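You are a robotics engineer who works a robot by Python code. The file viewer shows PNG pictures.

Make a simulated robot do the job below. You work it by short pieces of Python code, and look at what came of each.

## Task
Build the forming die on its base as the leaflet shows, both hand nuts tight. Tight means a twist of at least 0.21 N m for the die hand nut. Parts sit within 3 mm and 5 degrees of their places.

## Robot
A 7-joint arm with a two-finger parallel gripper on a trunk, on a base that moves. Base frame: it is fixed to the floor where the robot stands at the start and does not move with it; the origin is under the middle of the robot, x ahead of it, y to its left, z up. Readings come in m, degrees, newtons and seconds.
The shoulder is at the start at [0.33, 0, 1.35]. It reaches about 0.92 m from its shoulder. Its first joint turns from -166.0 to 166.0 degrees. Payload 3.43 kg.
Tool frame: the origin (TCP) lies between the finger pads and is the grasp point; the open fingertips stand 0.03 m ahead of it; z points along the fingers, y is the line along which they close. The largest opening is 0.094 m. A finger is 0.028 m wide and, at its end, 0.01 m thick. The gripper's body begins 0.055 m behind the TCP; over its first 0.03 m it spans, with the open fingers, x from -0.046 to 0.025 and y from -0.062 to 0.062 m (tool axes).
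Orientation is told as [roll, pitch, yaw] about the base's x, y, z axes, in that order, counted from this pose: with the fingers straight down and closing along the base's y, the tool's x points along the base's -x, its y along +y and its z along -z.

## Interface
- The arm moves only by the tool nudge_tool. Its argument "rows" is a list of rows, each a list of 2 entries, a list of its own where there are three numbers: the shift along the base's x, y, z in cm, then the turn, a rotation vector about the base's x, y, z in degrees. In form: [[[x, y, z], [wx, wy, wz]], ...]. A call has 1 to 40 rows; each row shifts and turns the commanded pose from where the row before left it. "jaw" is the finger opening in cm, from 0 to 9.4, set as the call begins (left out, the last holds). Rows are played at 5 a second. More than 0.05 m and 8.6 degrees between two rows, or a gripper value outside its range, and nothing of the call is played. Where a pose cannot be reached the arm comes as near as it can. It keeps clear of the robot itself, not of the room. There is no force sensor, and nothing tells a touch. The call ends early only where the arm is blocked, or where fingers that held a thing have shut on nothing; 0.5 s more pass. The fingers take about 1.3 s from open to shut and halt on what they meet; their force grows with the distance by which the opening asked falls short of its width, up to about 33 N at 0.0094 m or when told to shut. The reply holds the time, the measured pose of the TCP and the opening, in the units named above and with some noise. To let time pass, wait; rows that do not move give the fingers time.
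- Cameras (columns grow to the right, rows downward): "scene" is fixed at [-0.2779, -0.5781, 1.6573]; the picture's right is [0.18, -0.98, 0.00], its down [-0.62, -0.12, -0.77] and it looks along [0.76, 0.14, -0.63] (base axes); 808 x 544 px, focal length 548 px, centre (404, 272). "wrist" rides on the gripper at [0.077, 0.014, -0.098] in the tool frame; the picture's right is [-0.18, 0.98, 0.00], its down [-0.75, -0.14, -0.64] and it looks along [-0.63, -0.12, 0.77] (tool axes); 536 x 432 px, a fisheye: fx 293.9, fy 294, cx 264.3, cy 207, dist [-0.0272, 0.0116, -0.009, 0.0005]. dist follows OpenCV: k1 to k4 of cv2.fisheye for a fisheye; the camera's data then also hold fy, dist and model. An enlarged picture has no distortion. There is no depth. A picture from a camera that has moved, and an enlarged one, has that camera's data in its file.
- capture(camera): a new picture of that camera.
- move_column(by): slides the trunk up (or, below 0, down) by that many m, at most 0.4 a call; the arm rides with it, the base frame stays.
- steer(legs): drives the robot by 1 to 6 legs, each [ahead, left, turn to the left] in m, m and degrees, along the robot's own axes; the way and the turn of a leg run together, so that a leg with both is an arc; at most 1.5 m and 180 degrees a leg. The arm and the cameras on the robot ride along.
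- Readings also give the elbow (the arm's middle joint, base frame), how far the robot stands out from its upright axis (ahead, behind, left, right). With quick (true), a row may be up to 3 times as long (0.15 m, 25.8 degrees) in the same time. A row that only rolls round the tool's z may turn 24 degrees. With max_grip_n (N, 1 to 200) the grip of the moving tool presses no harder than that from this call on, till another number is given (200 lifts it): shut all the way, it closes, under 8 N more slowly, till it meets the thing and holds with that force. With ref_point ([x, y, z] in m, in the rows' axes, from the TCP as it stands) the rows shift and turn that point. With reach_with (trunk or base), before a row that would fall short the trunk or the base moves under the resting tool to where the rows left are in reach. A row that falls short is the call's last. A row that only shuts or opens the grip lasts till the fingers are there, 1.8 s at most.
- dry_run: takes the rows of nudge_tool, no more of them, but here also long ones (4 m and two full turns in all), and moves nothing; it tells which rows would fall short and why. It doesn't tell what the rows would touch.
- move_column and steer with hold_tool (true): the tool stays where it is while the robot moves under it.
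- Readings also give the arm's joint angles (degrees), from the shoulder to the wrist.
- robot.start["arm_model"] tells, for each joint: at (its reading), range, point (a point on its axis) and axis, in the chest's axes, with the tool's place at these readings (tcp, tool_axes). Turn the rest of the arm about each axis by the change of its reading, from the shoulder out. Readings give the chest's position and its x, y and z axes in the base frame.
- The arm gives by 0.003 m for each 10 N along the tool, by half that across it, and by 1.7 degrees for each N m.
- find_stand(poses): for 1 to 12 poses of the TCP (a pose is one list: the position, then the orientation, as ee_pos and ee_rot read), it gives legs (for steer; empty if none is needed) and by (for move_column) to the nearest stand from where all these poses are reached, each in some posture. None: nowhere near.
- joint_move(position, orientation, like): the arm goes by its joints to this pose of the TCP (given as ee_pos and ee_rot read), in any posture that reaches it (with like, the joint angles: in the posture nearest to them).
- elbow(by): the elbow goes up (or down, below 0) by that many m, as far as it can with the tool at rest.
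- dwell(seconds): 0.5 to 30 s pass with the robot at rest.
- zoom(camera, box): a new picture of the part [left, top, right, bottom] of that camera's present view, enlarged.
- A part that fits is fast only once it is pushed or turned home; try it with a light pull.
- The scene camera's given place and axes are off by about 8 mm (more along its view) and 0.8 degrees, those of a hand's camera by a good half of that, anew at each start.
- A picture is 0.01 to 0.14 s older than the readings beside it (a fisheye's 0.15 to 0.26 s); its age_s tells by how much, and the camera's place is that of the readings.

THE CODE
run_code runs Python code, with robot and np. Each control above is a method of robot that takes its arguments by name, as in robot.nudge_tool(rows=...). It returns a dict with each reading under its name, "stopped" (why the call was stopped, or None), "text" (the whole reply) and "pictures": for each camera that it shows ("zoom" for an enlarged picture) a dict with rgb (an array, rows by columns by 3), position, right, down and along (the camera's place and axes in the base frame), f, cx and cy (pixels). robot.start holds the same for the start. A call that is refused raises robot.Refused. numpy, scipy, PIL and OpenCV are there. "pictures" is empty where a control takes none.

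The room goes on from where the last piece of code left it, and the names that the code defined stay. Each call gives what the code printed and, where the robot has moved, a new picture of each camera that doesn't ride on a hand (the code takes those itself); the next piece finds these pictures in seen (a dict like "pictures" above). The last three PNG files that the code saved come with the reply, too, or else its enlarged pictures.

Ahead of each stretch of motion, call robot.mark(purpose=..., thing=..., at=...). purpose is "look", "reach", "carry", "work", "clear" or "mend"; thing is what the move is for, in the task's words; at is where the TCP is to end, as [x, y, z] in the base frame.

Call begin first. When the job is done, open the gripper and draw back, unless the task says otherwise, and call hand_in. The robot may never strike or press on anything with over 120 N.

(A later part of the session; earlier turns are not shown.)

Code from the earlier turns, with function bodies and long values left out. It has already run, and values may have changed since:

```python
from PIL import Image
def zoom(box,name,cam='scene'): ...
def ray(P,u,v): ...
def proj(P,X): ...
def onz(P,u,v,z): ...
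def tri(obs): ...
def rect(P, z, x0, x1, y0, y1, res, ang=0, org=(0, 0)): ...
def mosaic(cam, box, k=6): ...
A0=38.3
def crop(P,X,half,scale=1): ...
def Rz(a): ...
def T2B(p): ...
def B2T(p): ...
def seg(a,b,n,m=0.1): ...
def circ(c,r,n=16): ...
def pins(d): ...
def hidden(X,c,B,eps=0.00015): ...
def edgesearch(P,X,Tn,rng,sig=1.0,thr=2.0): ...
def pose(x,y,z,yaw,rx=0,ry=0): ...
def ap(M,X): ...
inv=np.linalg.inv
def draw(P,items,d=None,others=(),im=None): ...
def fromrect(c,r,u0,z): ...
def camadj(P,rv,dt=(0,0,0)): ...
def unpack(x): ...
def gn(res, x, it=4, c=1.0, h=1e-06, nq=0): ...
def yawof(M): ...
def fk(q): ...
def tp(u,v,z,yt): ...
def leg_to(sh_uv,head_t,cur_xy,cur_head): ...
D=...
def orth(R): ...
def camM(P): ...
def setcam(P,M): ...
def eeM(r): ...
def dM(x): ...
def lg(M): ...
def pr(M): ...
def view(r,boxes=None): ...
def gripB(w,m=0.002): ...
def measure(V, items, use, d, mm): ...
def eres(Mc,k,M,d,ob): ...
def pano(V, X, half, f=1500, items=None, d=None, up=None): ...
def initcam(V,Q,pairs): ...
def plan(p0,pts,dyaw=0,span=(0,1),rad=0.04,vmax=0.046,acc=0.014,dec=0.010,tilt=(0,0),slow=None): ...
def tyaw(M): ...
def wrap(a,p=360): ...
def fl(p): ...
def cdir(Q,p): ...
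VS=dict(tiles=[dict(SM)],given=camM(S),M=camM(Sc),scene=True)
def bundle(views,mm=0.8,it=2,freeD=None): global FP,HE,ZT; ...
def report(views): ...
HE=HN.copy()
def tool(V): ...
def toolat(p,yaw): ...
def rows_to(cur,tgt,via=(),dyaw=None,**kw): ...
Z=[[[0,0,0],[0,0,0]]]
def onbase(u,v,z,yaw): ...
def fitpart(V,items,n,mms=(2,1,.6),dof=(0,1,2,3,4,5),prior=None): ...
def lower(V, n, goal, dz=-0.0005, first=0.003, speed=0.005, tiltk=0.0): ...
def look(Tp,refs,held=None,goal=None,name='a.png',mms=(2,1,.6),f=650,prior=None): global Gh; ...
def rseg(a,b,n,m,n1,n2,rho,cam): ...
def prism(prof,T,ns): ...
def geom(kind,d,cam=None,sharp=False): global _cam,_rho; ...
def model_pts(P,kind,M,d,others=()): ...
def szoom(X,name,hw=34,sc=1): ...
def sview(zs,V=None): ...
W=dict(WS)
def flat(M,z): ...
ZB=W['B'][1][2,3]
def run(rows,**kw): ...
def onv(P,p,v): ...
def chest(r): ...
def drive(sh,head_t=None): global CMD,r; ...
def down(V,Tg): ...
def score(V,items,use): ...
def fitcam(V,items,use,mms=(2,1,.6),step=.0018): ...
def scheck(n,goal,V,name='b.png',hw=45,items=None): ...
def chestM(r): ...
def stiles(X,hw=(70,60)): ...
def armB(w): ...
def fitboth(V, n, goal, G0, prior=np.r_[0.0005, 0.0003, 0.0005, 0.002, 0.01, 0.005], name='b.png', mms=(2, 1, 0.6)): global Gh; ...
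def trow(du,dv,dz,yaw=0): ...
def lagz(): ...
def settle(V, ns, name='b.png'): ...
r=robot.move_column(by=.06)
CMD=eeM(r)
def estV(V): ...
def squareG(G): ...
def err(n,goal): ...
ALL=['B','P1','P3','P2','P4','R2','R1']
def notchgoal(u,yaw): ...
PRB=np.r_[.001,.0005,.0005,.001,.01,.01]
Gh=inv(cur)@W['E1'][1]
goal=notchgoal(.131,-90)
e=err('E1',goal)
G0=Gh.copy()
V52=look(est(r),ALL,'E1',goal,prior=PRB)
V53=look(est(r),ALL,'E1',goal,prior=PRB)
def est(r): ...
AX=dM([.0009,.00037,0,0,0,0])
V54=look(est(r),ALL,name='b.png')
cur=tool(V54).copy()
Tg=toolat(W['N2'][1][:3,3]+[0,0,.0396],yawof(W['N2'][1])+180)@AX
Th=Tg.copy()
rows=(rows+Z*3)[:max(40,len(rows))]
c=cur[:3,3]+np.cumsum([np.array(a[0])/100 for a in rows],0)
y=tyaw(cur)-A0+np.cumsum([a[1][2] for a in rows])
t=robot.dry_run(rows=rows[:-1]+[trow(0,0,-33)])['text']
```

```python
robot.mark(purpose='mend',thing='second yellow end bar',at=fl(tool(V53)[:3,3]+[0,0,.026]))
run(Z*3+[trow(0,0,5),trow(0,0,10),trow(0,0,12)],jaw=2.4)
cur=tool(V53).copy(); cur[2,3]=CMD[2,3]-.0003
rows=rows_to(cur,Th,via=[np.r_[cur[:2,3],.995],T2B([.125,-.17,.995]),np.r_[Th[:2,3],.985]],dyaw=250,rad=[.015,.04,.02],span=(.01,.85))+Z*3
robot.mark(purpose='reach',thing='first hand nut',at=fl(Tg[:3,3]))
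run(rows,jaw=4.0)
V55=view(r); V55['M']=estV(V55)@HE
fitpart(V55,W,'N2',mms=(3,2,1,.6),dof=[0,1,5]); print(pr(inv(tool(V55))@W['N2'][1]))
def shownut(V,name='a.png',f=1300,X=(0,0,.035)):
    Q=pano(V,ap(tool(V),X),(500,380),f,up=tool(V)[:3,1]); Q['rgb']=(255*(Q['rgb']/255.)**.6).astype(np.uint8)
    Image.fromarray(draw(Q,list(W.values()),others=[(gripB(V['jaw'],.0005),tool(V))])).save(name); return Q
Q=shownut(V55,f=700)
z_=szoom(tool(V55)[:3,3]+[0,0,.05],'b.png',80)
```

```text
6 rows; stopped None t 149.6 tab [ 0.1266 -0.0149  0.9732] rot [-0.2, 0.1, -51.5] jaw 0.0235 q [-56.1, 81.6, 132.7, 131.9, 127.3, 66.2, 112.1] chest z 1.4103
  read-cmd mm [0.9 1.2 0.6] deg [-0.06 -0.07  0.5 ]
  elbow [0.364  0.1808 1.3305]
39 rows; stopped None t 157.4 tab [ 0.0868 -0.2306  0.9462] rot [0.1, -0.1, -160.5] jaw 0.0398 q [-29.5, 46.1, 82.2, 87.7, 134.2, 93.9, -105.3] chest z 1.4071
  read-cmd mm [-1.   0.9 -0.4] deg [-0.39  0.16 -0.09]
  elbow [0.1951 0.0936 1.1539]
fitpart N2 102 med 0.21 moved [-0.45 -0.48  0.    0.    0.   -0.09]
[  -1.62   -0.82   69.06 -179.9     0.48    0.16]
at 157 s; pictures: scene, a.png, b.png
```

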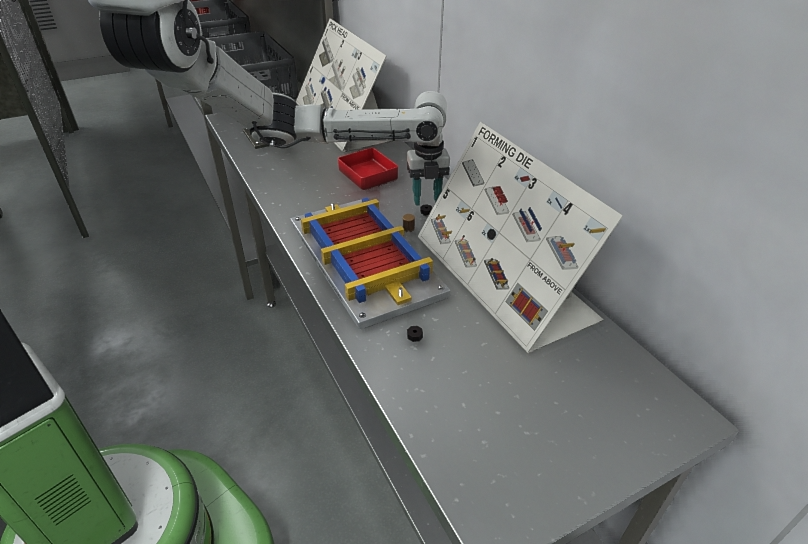

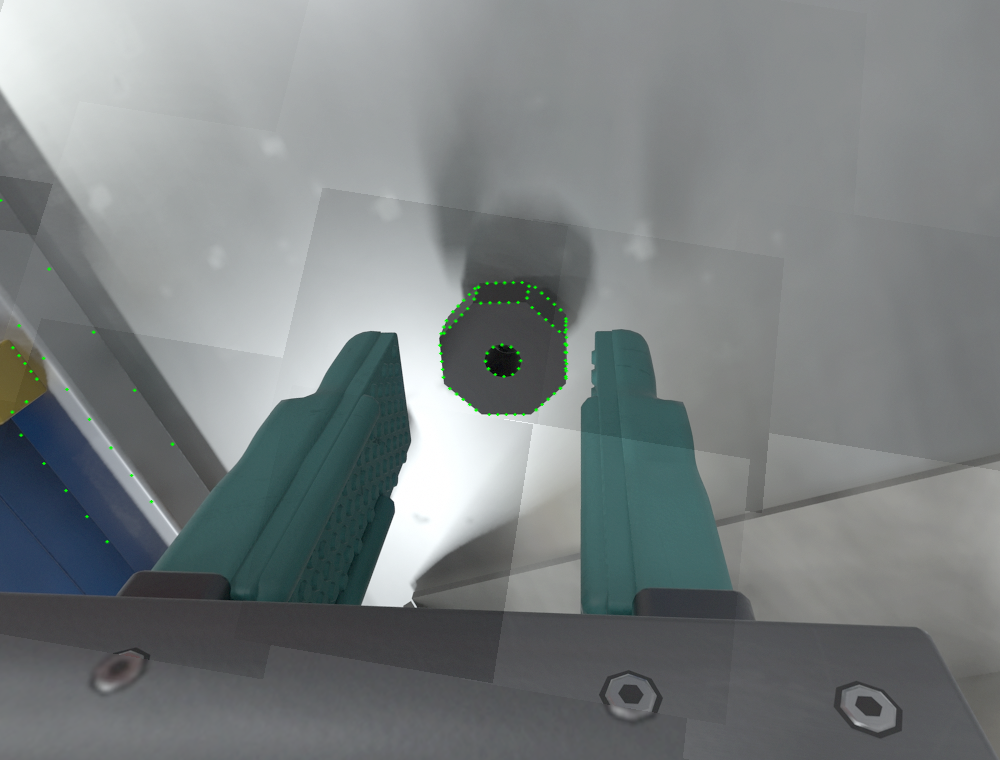

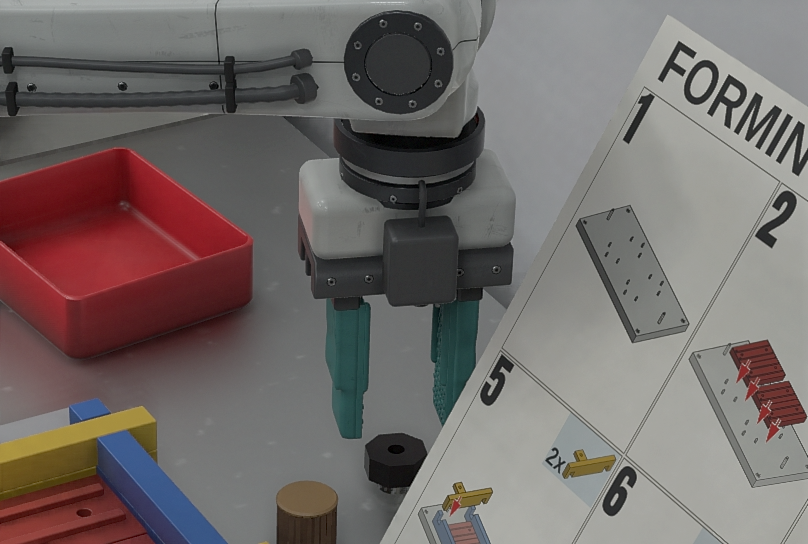

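```python
Tg=toolat(W['N2'][1][:3,3]+[0,0,.0396],yawof(W['N2'][1])+180)@AX
run(down(V55,Tg)); run(Z,jaw=0)
V56=view(r); V56['M']=estV(V56)@HE
fitpart(V56,W,'N2',mms=(2,1,.6,.4),dof=[0,1,2,5]); Gh=inv(tool(V56))@W['N2'][1]; print(pr(Gh)); print(r['text'])
Q=shownut(V56)
cur=tool(V56)
STUD=ap(W['B'][1],[.180,0,0])
for yw in(185,200,215):
    Th=toolat(STUD+[0,0,.033+Gh[2,3]],yw+A0)@AX
    rows=rows_to(cur,Th,via=[np.r_[cur[:2,3],.995],np.r_[Th[:2,3],.997]],rad=[.03,.02],dec=.008,span=(.3,.9))
    print(yw,robot.dry_run(rows=rows+[trow(0,0,-10)]+[trow(0,0,0,-22.5)]*14)['text'])
```

```text
5 rows; stopped None t 158.9 tab [ 0.0863 -0.2301  0.9171] rot [-0.4, -0.1, -159.9] jaw 0.0398 q [-28.3, 45.0, 83.2, 83.3, 135.3, 90.4, -104.6] chest z 1.4071
  read-cmd mm [-0.7  0.9  0. ] deg [-0.05  0.39  0.21]
  elbow [0.1873 0.0946 1.149 ]
1 rows; stopped None t 159.6 tab [ 0.0861 -0.2308  0.9169] rot [-0.4, -0.1, -159.9] jaw 0.0287 q [-28.2, 45.0, 83.2, 83.2, 135.3, 90.3, -104.6] chest z 1.4071
  read-cmd mm [-0.5  0.2 -0.2] deg [-0.05  0.39  0.21]
  elbow [0.1881 0.092  1.1486]
fitpart N2 67 med 0.32 moved [ 0.2  -0.49  0.95  0.    0.    0.2 ]
[ -0.97  -0.35  39.14 179.6    0.15  -0.16]
t: 159.6
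ee_pos: [0.8843, -0.4348, 0.9169]
ee_rot: [-0.4, -0.1, -159.9]
grip_width: 0.0287
joint angles: [-28.2, 45.0, 83.2, 83.2, 135.3, 90.3, -104.6]
elbow: [0.7643, -0.1182, 1.1486]
joints allow a turn about the tool's z of: [290.0, -80.0]
trunk travel left (down, up): [-0.605, 0.005]
robot x, y, heading: [0.2212, 0.114, -32.2]
stands out: [0.939, 0.45, 0.345, 0.339]
chest position: [0.5007, -0.0612, 1.4071]
chest axes: [[0.8458, -0.5335, -0.0002], [0.5335, 0.8458, 0.0], [0.0002, -0.0001, 1.0]]
185 every row is in reach
200 every row is in reach
215 every row is in reach
at 160 s; pictures: scene, a.png
```

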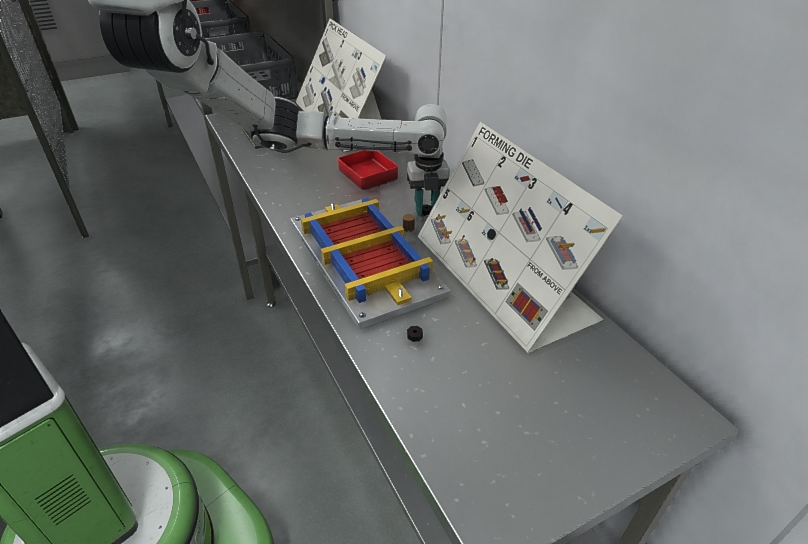

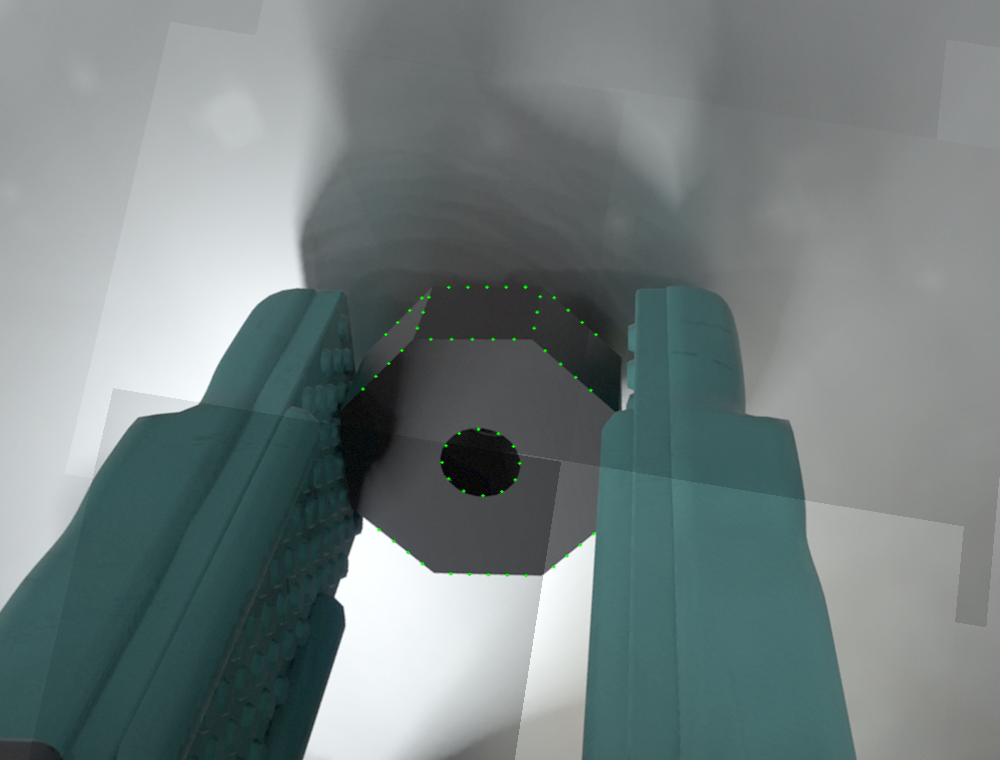

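```python
Th=toolat(STUD+[0,0,.034+Gh[2,3]],180+A0)@AX
rows=rows_to(cur,Th,via=[np.r_[cur[:2,3],.995],np.r_[Th[:2,3],.997]],rad=[.025,.018],dec=.008,span=(.3,.9))+Z*4
robot.mark(purpose='carry',thing='first hand nut',at=fl(STUD+[0,0,.028+Gh[2,3]]))
run(rows)
def nutlook(n,name='a.png',guess=None,mms=(2,1,.6,.4),f=800):
    global Gh
    V=view(r); V['M']=est(r)@HE; W[n]=('nut',est(r)@Gh if guess is None else guess)
    fitcam(V,W,ALL); 
    if guess is None: W[n]=('nut',tool(V)@Gh)
    fitpart(V,W,n,mms=mms,dof=[0,1,2,5]); Gh=inv(tool(V))@W[n][1]; T=tool(V)@inv(AX)
    print('nut vs stud (u,v,z mm)',((W[n][1][:3,3]-STUD)@Rz(A0)*1000).round(2),'yaw',round(yawof(W[n][1])-A0,1),'| axis',((T[:3,3]-STUD)@Rz(A0)*1000).round(2),'tilt',np.degrees(T[:3,2]@Rz(A0))[:2].round(2),'tool yaw',round(tyaw(T)-A0,2),'cmd yaw',round(tyaw(CMD)-A0,2),'| in tool',(Gh[:3,3]*1000).round(2))
    V['Q']=shownut(V,name,f); return V
V57=nutlook('N2')
z_=szoom(STUD+[0,0,.035],'b.png',22)
```

```text
16 rows; stopped None t 162.9 tab [ 0.1764 -0.0146  0.969 ] rot [-0.1, 0.3, -141.8] jaw 0.0288 q [-77.1, 54.0, 117.1, 128.0, 133.9, 94.4, -128.7] chest z 1.4072
  read-cmd mm [ 1.1  0.8 -1.5] deg [-0.16 -0.15  0.11]
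  elbow [0.3105 0.2995 1.1753]
fitcam scores [170, 170, 169, 167, 167, 167, 65, 59, 38] med 0.79
fitpart N2 69 med 0.18 moved [ 0.19 -0.28  0.29 -0.   -0.    0.24]
nut vs stud (u,v,z mm) [-0.05 -0.11 32.07] yaw 0.1 | axis [-0.37  0.09 70.92] tilt [0.29 0.13] tool yaw -180.0 cmd yaw -180.21 | in tool [-0.78 -0.08 38.85]
at 163 s; pictures: scene, a.png, b.png
```

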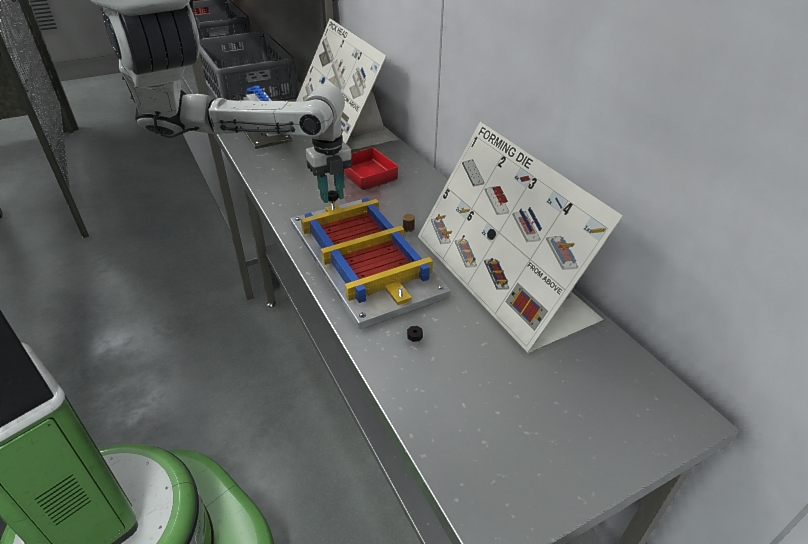

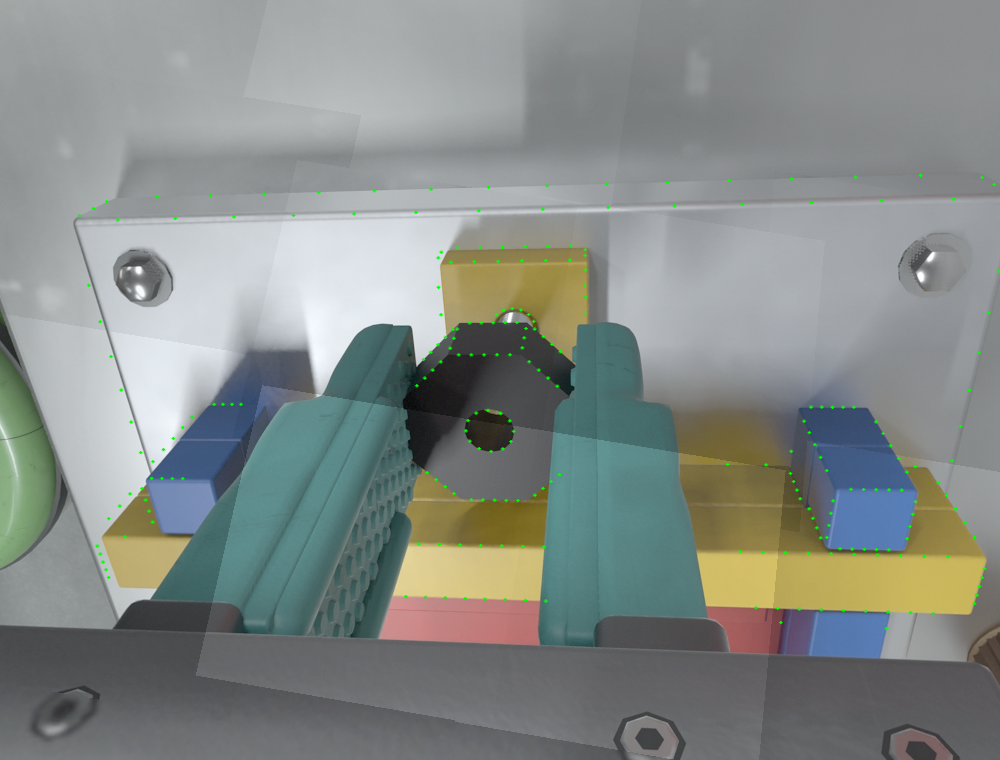

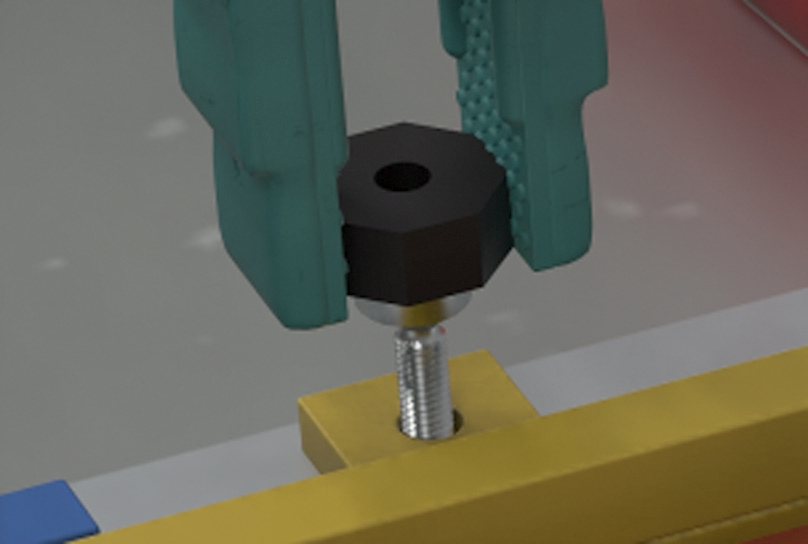

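```python
fitcam(V57,W,ALL,mms=(4,3,2,1,.6),step=.001); fitcam(V57,W,ALL,mms=(1.5,1,.6),step=.0008)
W['N2']=('nut',tool(V57)@Gh); print(((W['N2'][1][:3,3]-STUD)@Rz(A0)*1000).round(2),pr(inv(est(r))@tool(V57)))
shownut(V57,'a.png',800)
Image.fromarray(draw(z_,[W['N2'],W['B'],W['E1']])).save('b.png')
```

```text
fitcam scores [172, 172, 172, 172, 172, 172, 172, 172, 172] med 0.77
fitcam scores [173, 173, 172, 172, 172, 172, 172, 172, 172] med 0.74
[ 1.11  0.5  33.42] [-0.71 -0.83 -0.73  0.03  0.03 -0.05]
at 163 s; pictures: a.png, b.png
```

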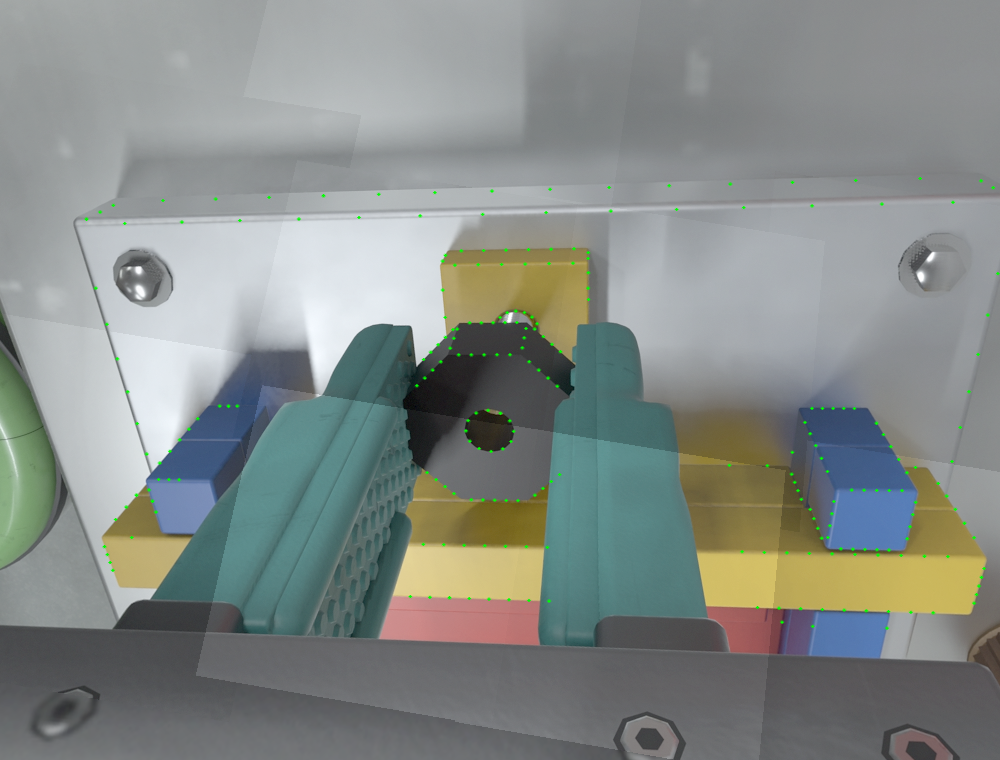

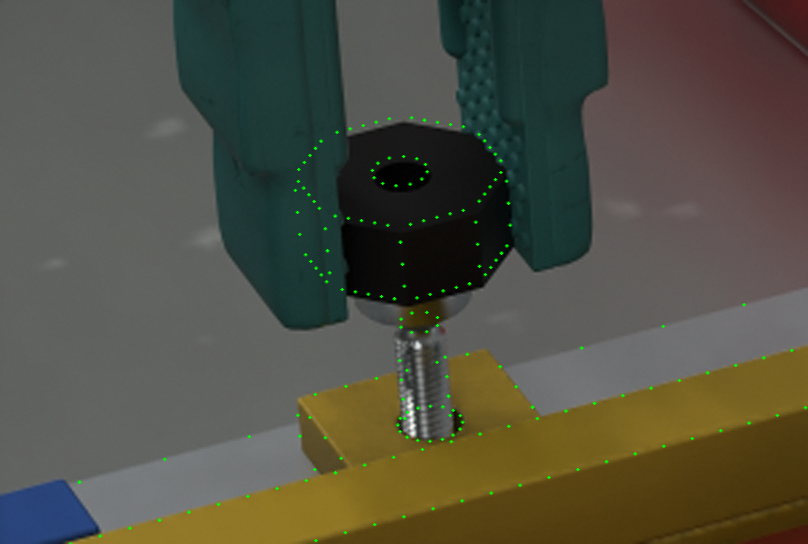

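```python
fc0=fitcam
def fitcam(V,items,use,mms=(4,2.5,1.5,.8,.6),step=.0015): return fc0(V,items,use,mms,step)
run([trow(-.7,-.3,-1.5),trow(0,0,-3.5),trow(0,0,-3.5)]+Z*3)
V58=nutlook('N2')
def sview2(n,name='b.png'):
    z_=szoom(STUD+[0,0,.028],name,22); Image.fromarray(draw(z_,[W[n]],others=[(gripB(r['grip_width'],0),est(r))])).save(name); return z_
sview2('N2');
```

```text
6 rows; stopped None t 164.2 tab [ 0.1751 -0.0143  0.9611] rot [-0.1, 0.3, -141.8] jaw 0.0288 q [-77.1, 53.6, 118.0, 127.0, 134.8, 93.4, -128.4] chest z 1.4072
  read-cmd mm [ 0.2  0.9 -0.9] deg [-0.16 -0.15  0.11]
  elbow [0.3058 0.2991 1.1711]
fitcam scores [136, 136, 136, 136, 136, 135, 121, 121, 121] med 0.75
fitpart N2 68 med 0.17 moved [ 0.02 -0.    0.02  0.   -0.    0.04]
nut vs stud (u,v,z mm) [ 0.2   0.06 25.4 ] yaw 0.1 | axis [-0.15  0.26 64.22] tilt [0.3  0.13] tool yaw -180.09 cmd yaw -180.21 | in tool [-0.76 -0.08 38.83]
at 164 s; pictures: scene, a.png, b.png
```

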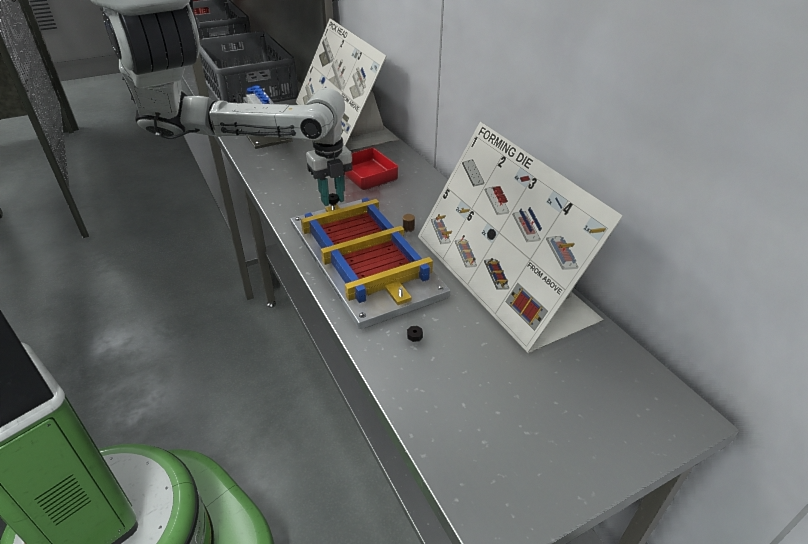

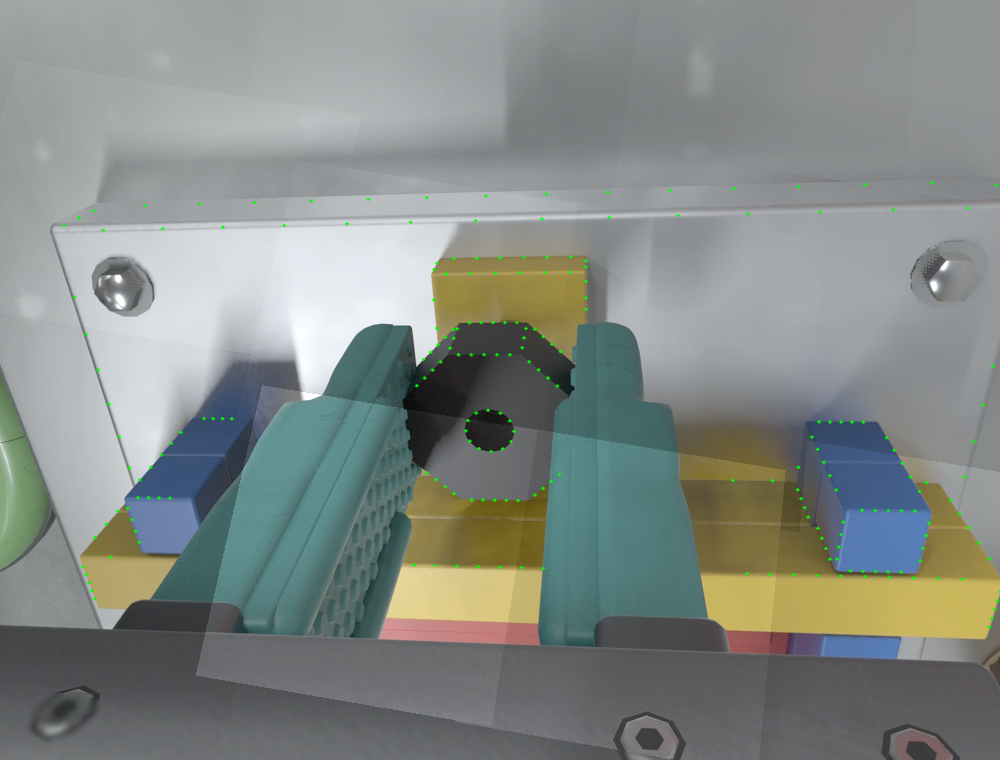

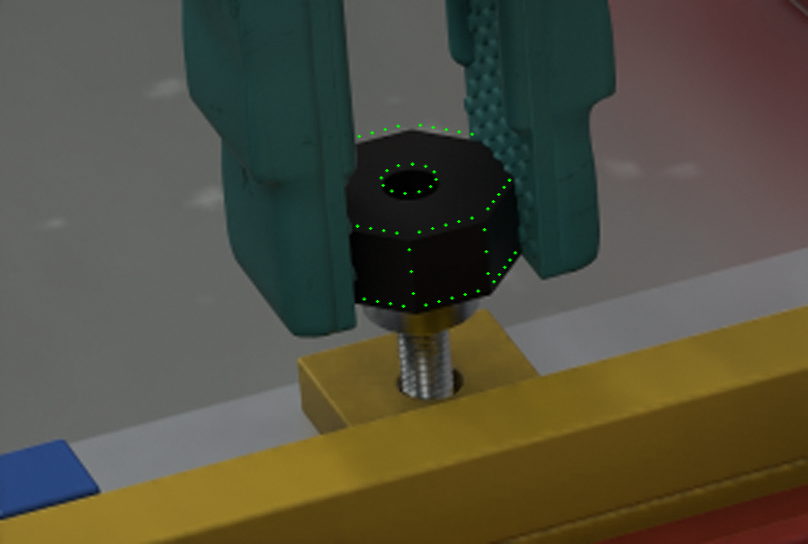

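```python
for i in range(4):
    run([trow(0,0,-2),trow(0,0,-2)])
    if lagz()>0.6: break
V59=nutlook('N2'); sview2('N2');
```

```text
2 rows; stopped None t 164.9 tab [ 0.1752 -0.0146  0.9577] rot [-0.2, 0.3, -141.8] jaw 0.0288 q [-77.1, 53.5, 118.3, 126.5, 135.1, 93.0, -128.2] chest z 1.4072
  read-cmd mm [ 0.4  0.7 -0.3] deg [-0.08 -0.08  0.11]
  elbow [0.3077 0.3016 1.1755]
2 rows; stopped None t 165.6 tab [ 0.1743 -0.0141  0.9546] rot [-0.2, 0.3, -141.8] jaw 0.0288 q [-77.1, 53.3, 118.7, 126.0, 135.4, 92.6, -128.0] chest z 1.4072
  read-cmd mm [-0.6  0.6  0.6] deg [-0.08 -0.08  0.11]
  elbow [0.3083 0.2982 1.1709]
fitcam scores [128, 127, 127, 127, 127, 127, 127, 127, 127] med 0.77
fitpart N2 70 med 0.17 moved [-0.02  0.   -0.04  0.    0.   -0.03]
nut vs stud (u,v,z mm) [ 0.85 -0.18 20.07] yaw 0.1 | axis [ 0.51  0.01 58.93] tilt [0.33 0.14] tool yaw -180.08 cmd yaw -180.21 | in tool [-0.78 -0.08 38.86]
at 166 s; pictures: scene, a.png, b.png
```

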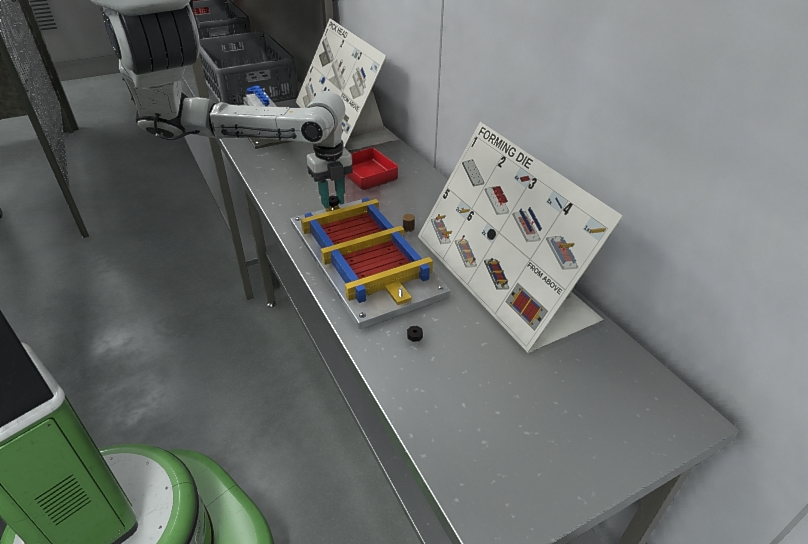

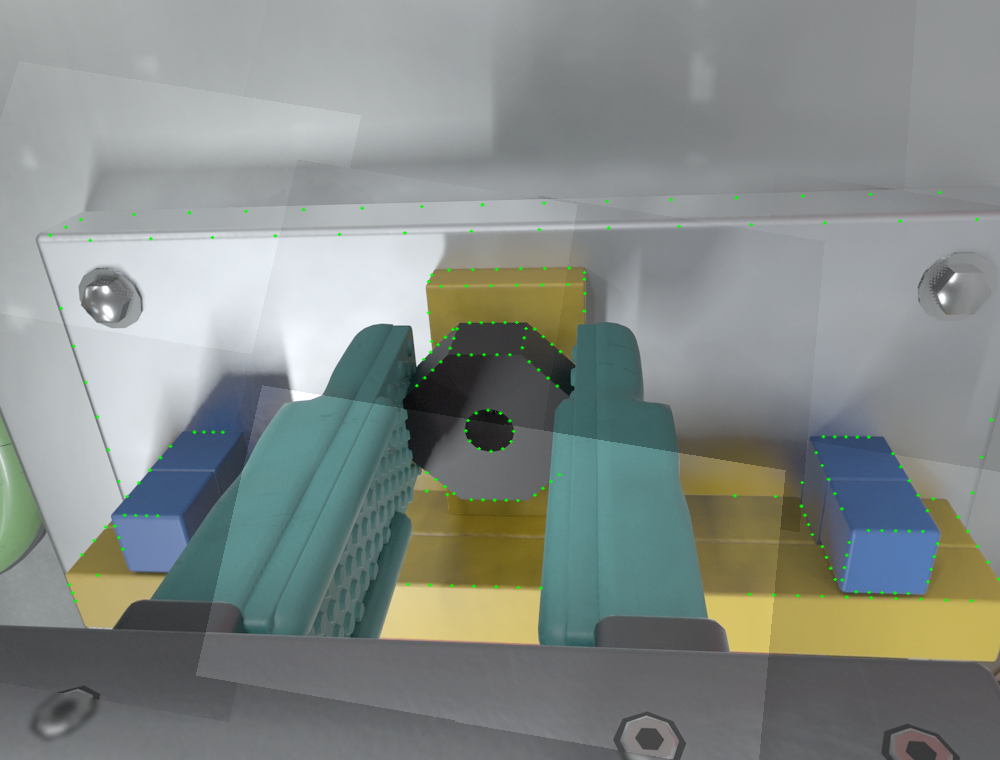

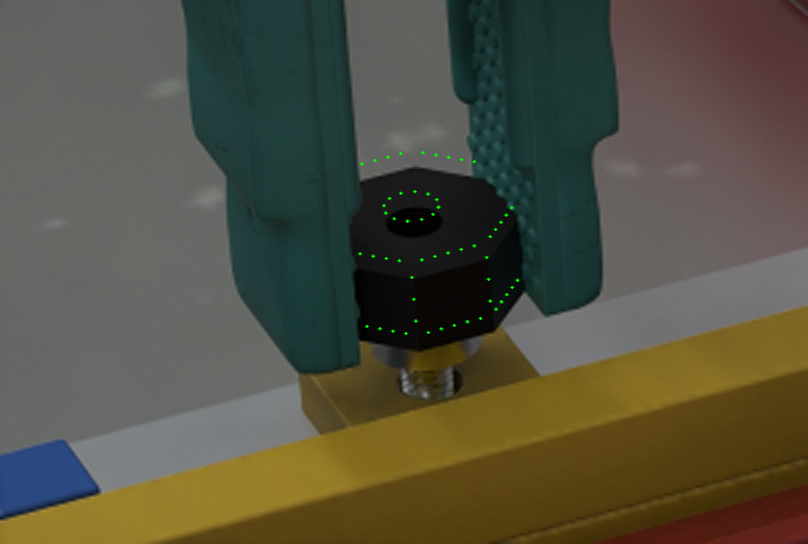

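```python
def nutz(n,name='b.png',yaw=None,zr=None):
    z_=szoom(STUD+[0,0,.028],name,30); T=est(r); Vs=dict(tiles=[z_],M=VS['M'],scene=True,occ=[(gripB(r['grip_width'],.001)+armB(0)[-2:],T)])
    yaw=tyaw(T) if yaw is None else yaw; z0=T[2,3]-.039-STUD[2]; best=[]
    it={k:W[k] for k in('E1','E2')}
    for z in(np.arange(z0-.005,z0+.0051,.001) if zr is None else zr):
        it[n]=('nut',pose(*(STUD+[0,0,z]),yaw)); best.append((score(Vs,it,[n]),z))
    z=max(best)[1]; M=pose(*(STUD+[0,0,z]),yaw); npt=0
    for mm in(1.2,.8):
        it[n]=('nut',M); ob=measure(Vs,it,[n],D,mm).get(n)
        if ob is None: break
        g=lambda x:M@dM([0,0,x[0],0,0,x[1]])
        x,r_,C=gn(lambda x:np.r_[eres(Vs['M'],'nut',g(x),D,ob),x[1]/.05],np.zeros(2),2,1.,nq=1); M=g(x); npt=len(r_)
    W[n]=('nut',M); print('scene: nut z',round((M[2,3]-STUD[2])*1000,2),'yaw-tool',round(wrap(yawof(M)-tyaw(T),45),1),'pts',npt,'| cmd z',round((CMD[2,3]-STUD[2])*1000,1),'read z',round((r['ee_pos'][2]-STUD[2])*1000,1),'yaw lag',round(wrap(tyaw(eeM(r))-tyaw(CMD)),2))
    z_['rgb']=(255*(z_['rgb']/255.)**.7).astype(np.uint8)
    Image.fromarray(draw(z_,[W[n]],others=Vs['occ'])).save(name); return (M[2,3]-STUD[2])*1000
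nutz('N2')
run([trow(0,0,-1.5),trow(0,0,-1.5)]); nutz('N2');
```

```text
scene: nut z 17.36 yaw-tool 0.8 pts 50 | cmd z 57.0 read z 57.6 yaw lag 0.11
2 rows; stopped None t 166.2 tab [ 0.1752 -0.0148  0.9523] rot [-0.2, 0.3, -141.8] jaw 0.0286 q [-77.1, 53.2, 118.9, 125.7, 135.5, 92.3, -128.0] chest z 1.4071
  read-cmd mm [0.6 0.6 1.3] deg [-0.08 -0.08  0.11]
  elbow [0.3042 0.3005 1.1713]
scene: nut z 14.77 yaw-tool 0.3 pts 53 | cmd z 54.0 read z 55.3 yaw lag 0.11
at 166 s; pictures: scene, b.png
```

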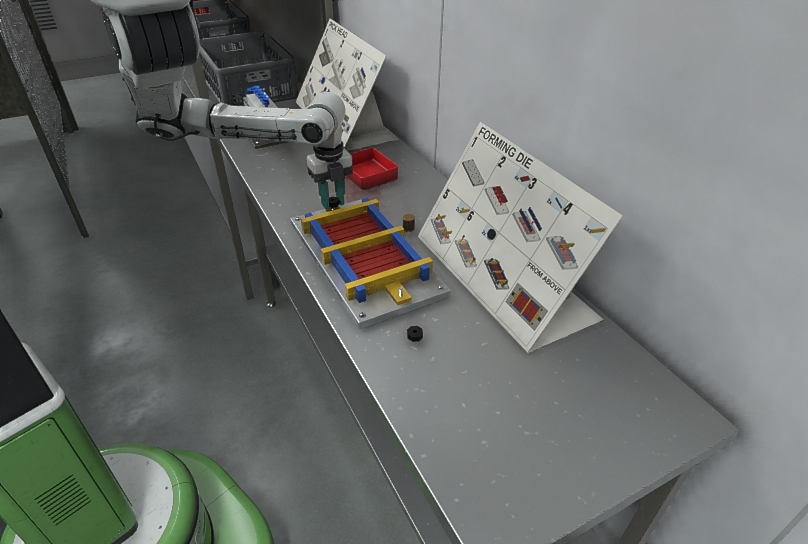

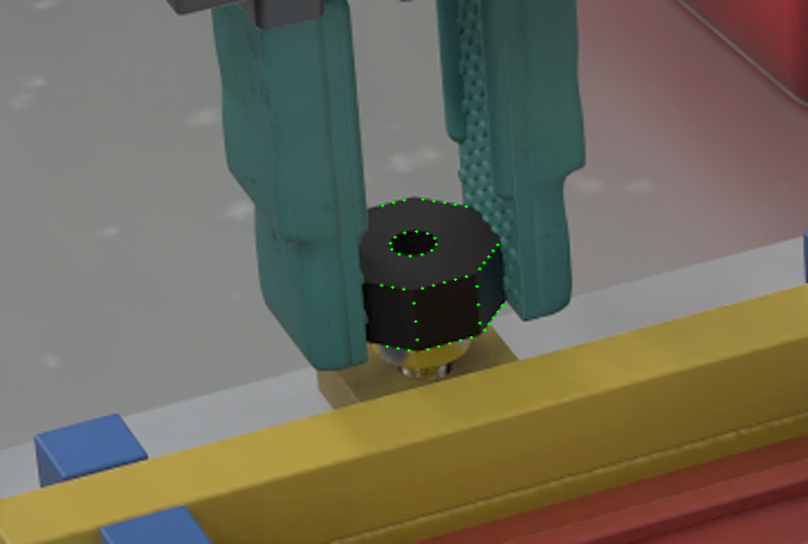

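```python
run([trow(0,0,-1.5),trow(0,0,-1.5)]); nutz('N2');
```

```text
2 rows; stopped None t 166.7 tab [ 0.1752 -0.0148  0.9523] rot [-0.1, 0.3, -141.8] jaw 0.0289 q [-77.1, 53.2, 118.9, 125.7, 135.7, 92.3, -128.0] chest z 1.4074
  read-cmd mm [0.6 0.6 4.3] deg [-0.16 -0.15  0.11]
  elbow [0.3042 0.3005 1.1713]
scene: nut z 14.74 yaw-tool 0.3 pts 53 | cmd z 51.0 read z 55.3 yaw lag 0.11
at 167 s; pictures: scene, b.png
```

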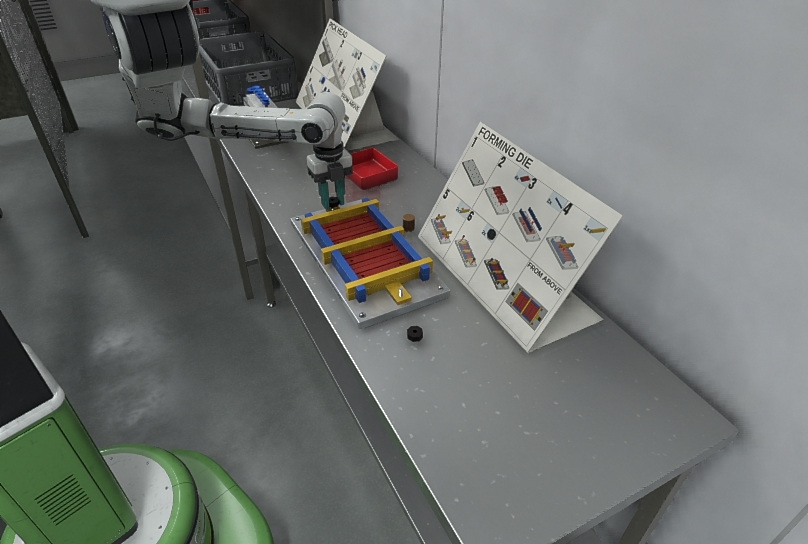

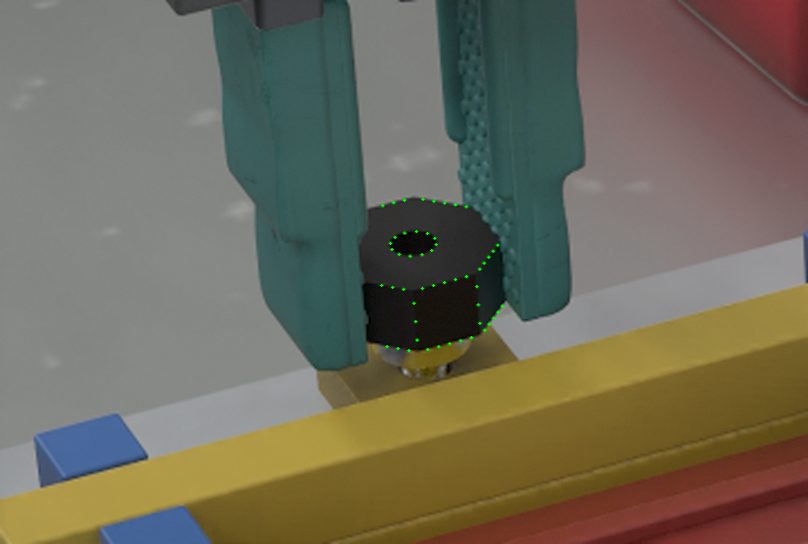

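```python
def roll(a,step=22.5):
    n=int(np.ceil(abs(a)/step-1e-9)); return [trow(0,0,0,a/n)]*n
robot.mark(purpose='work',thing='first hand nut',at=fl(STUD+[0,0,.05]))
run(roll(-180)); nutz('N2'); print(r['text'])
```

```text
8 rows; stopped None t 168.9 tab [ 0.1748 -0.0144  0.9515] rot [-0.2, 0.5, 38.5] jaw 0.0289 q [-59.4, 82.7, 135.2, 126.6, 126.7, 60.2, 29.2] chest z 1.4103
  read-cmd mm [0.  0.6 3.5] deg [-0.04  0.24  0.41]
  elbow [0.3686 0.2039 1.3384]
scene: nut z 14.15 yaw-tool 0.3 pts 50 | cmd z 51.0 read z 54.5 yaw lag 0.41
t: 168.9
ee_pos: [0.8198, -0.21, 0.9515]
ee_rot: [-0.2, 0.5, 38.5]
grip_width: 0.0289
joint angles: [-59.4, 82.7, 135.2, 126.6, 126.7, 60.2, 29.2]
elbow: [0.8366, 0.0815, 1.3384]
joints allow a turn about the tool's z of: [20.0, -260.0]
trunk travel left (down, up): [-0.605, 0.005]
robot x, y, heading: [0.2212, 0.1139, -32.2]
stands out: [0.733, 0.45, 0.378, 0.339]
chest position: [0.5015, -0.0615, 1.4103]
chest axes: [[0.8458, -0.5336, 0.0], [0.5336, 0.8458, 0.0], [0.0, 0.0, 1.0]]
at 169 s; pictures: scene, b.png
```

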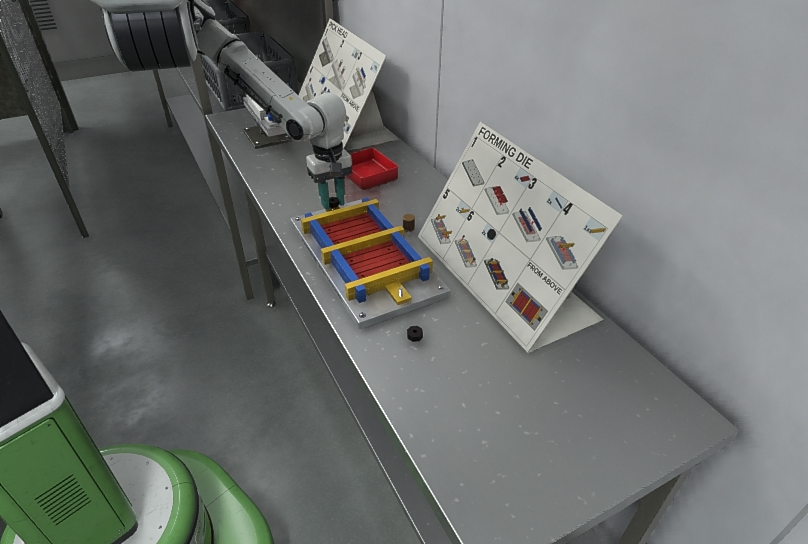

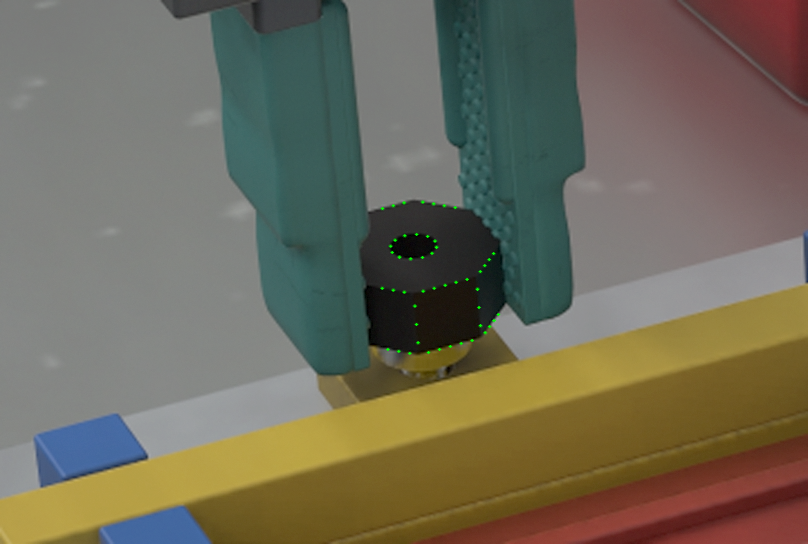

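```python
for a in(-45,-90,-112.5,-135): print(a,robot.dry_run(rows=roll(a))['text'])
print(robot.dry_run(rows=roll(-120)+roll(315))['text'])
print(robot.dry_run(rows=roll(-130)+roll(360))['text'])
```

```text
-45 every row is in reach
-90 every row is in reach
-112.5 every row is in reach
-135 every row is in reach
every row is in reach
every row is in reach
at 169 s; pictures: scene
```

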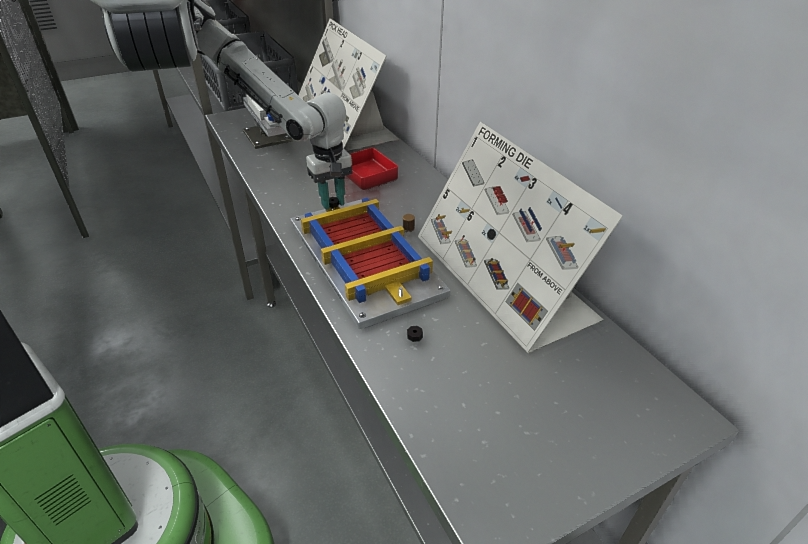

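```python
run(roll(-135)+[trow(0,0,2.5)]); nutz('N2')
run(Z,jaw=3.9)
V60=nutlook('N2',guess=W['N2'][1]); nutz('N2');
```

```text
7 rows; stopped None t 170.5 tab [ 0.1752 -0.0144  0.9511] rot [-0.2, 0.3, -96.6] jaw 0.0289 q [-57.4, 84.8, 136.5, 126.6, 126.0, 58.5, 162.5] chest z 1.4086
  read-cmd mm [0.3 0.9 0.6] deg [ 0.   -0.12  0.31]
  elbow [0.3696 0.1909 1.3472]
scene: nut z 13.64 yaw-tool 0.2 pts 24 | cmd z 53.5 read z 54.1 yaw lag 0.31
1 rows; stopped None t 171.5 tab [ 0.1745 -0.0135  0.9511] rot [-0.2, 0.3, -96.6] jaw 0.0386 q [-57.4, 84.7, 136.6, 126.6, 126.1, 58.5, 162.5] chest z 1.4088
  read-cmd mm [-0.8  1.2  0.6] deg [ 0.   -0.12  0.31]
  elbow [0.3706 0.1947 1.3482]
fitcam scores [244, 244, 244, 241, 213, 213, 213, 213, 213] med 0.56
fitpart N2 120 med 0.2 moved [-0.53  0.39  0.81  0.    0.   -0.17]
nut vs stud (u,v,z mm) [ 0.65  0.11 14.45] yaw -134.9 | axis [-0.24  0.47 53.38] tilt [0.03 0.46] tool yaw -134.91 cmd yaw -135.21 | in tool [-0.77  0.73 38.92]
scene: nut z 13.66 yaw-tool 0.2 pts 29 | cmd z 53.5 read z 54.1 yaw lag 0.31
at 172 s; pictures: scene, a.png, b.png
```

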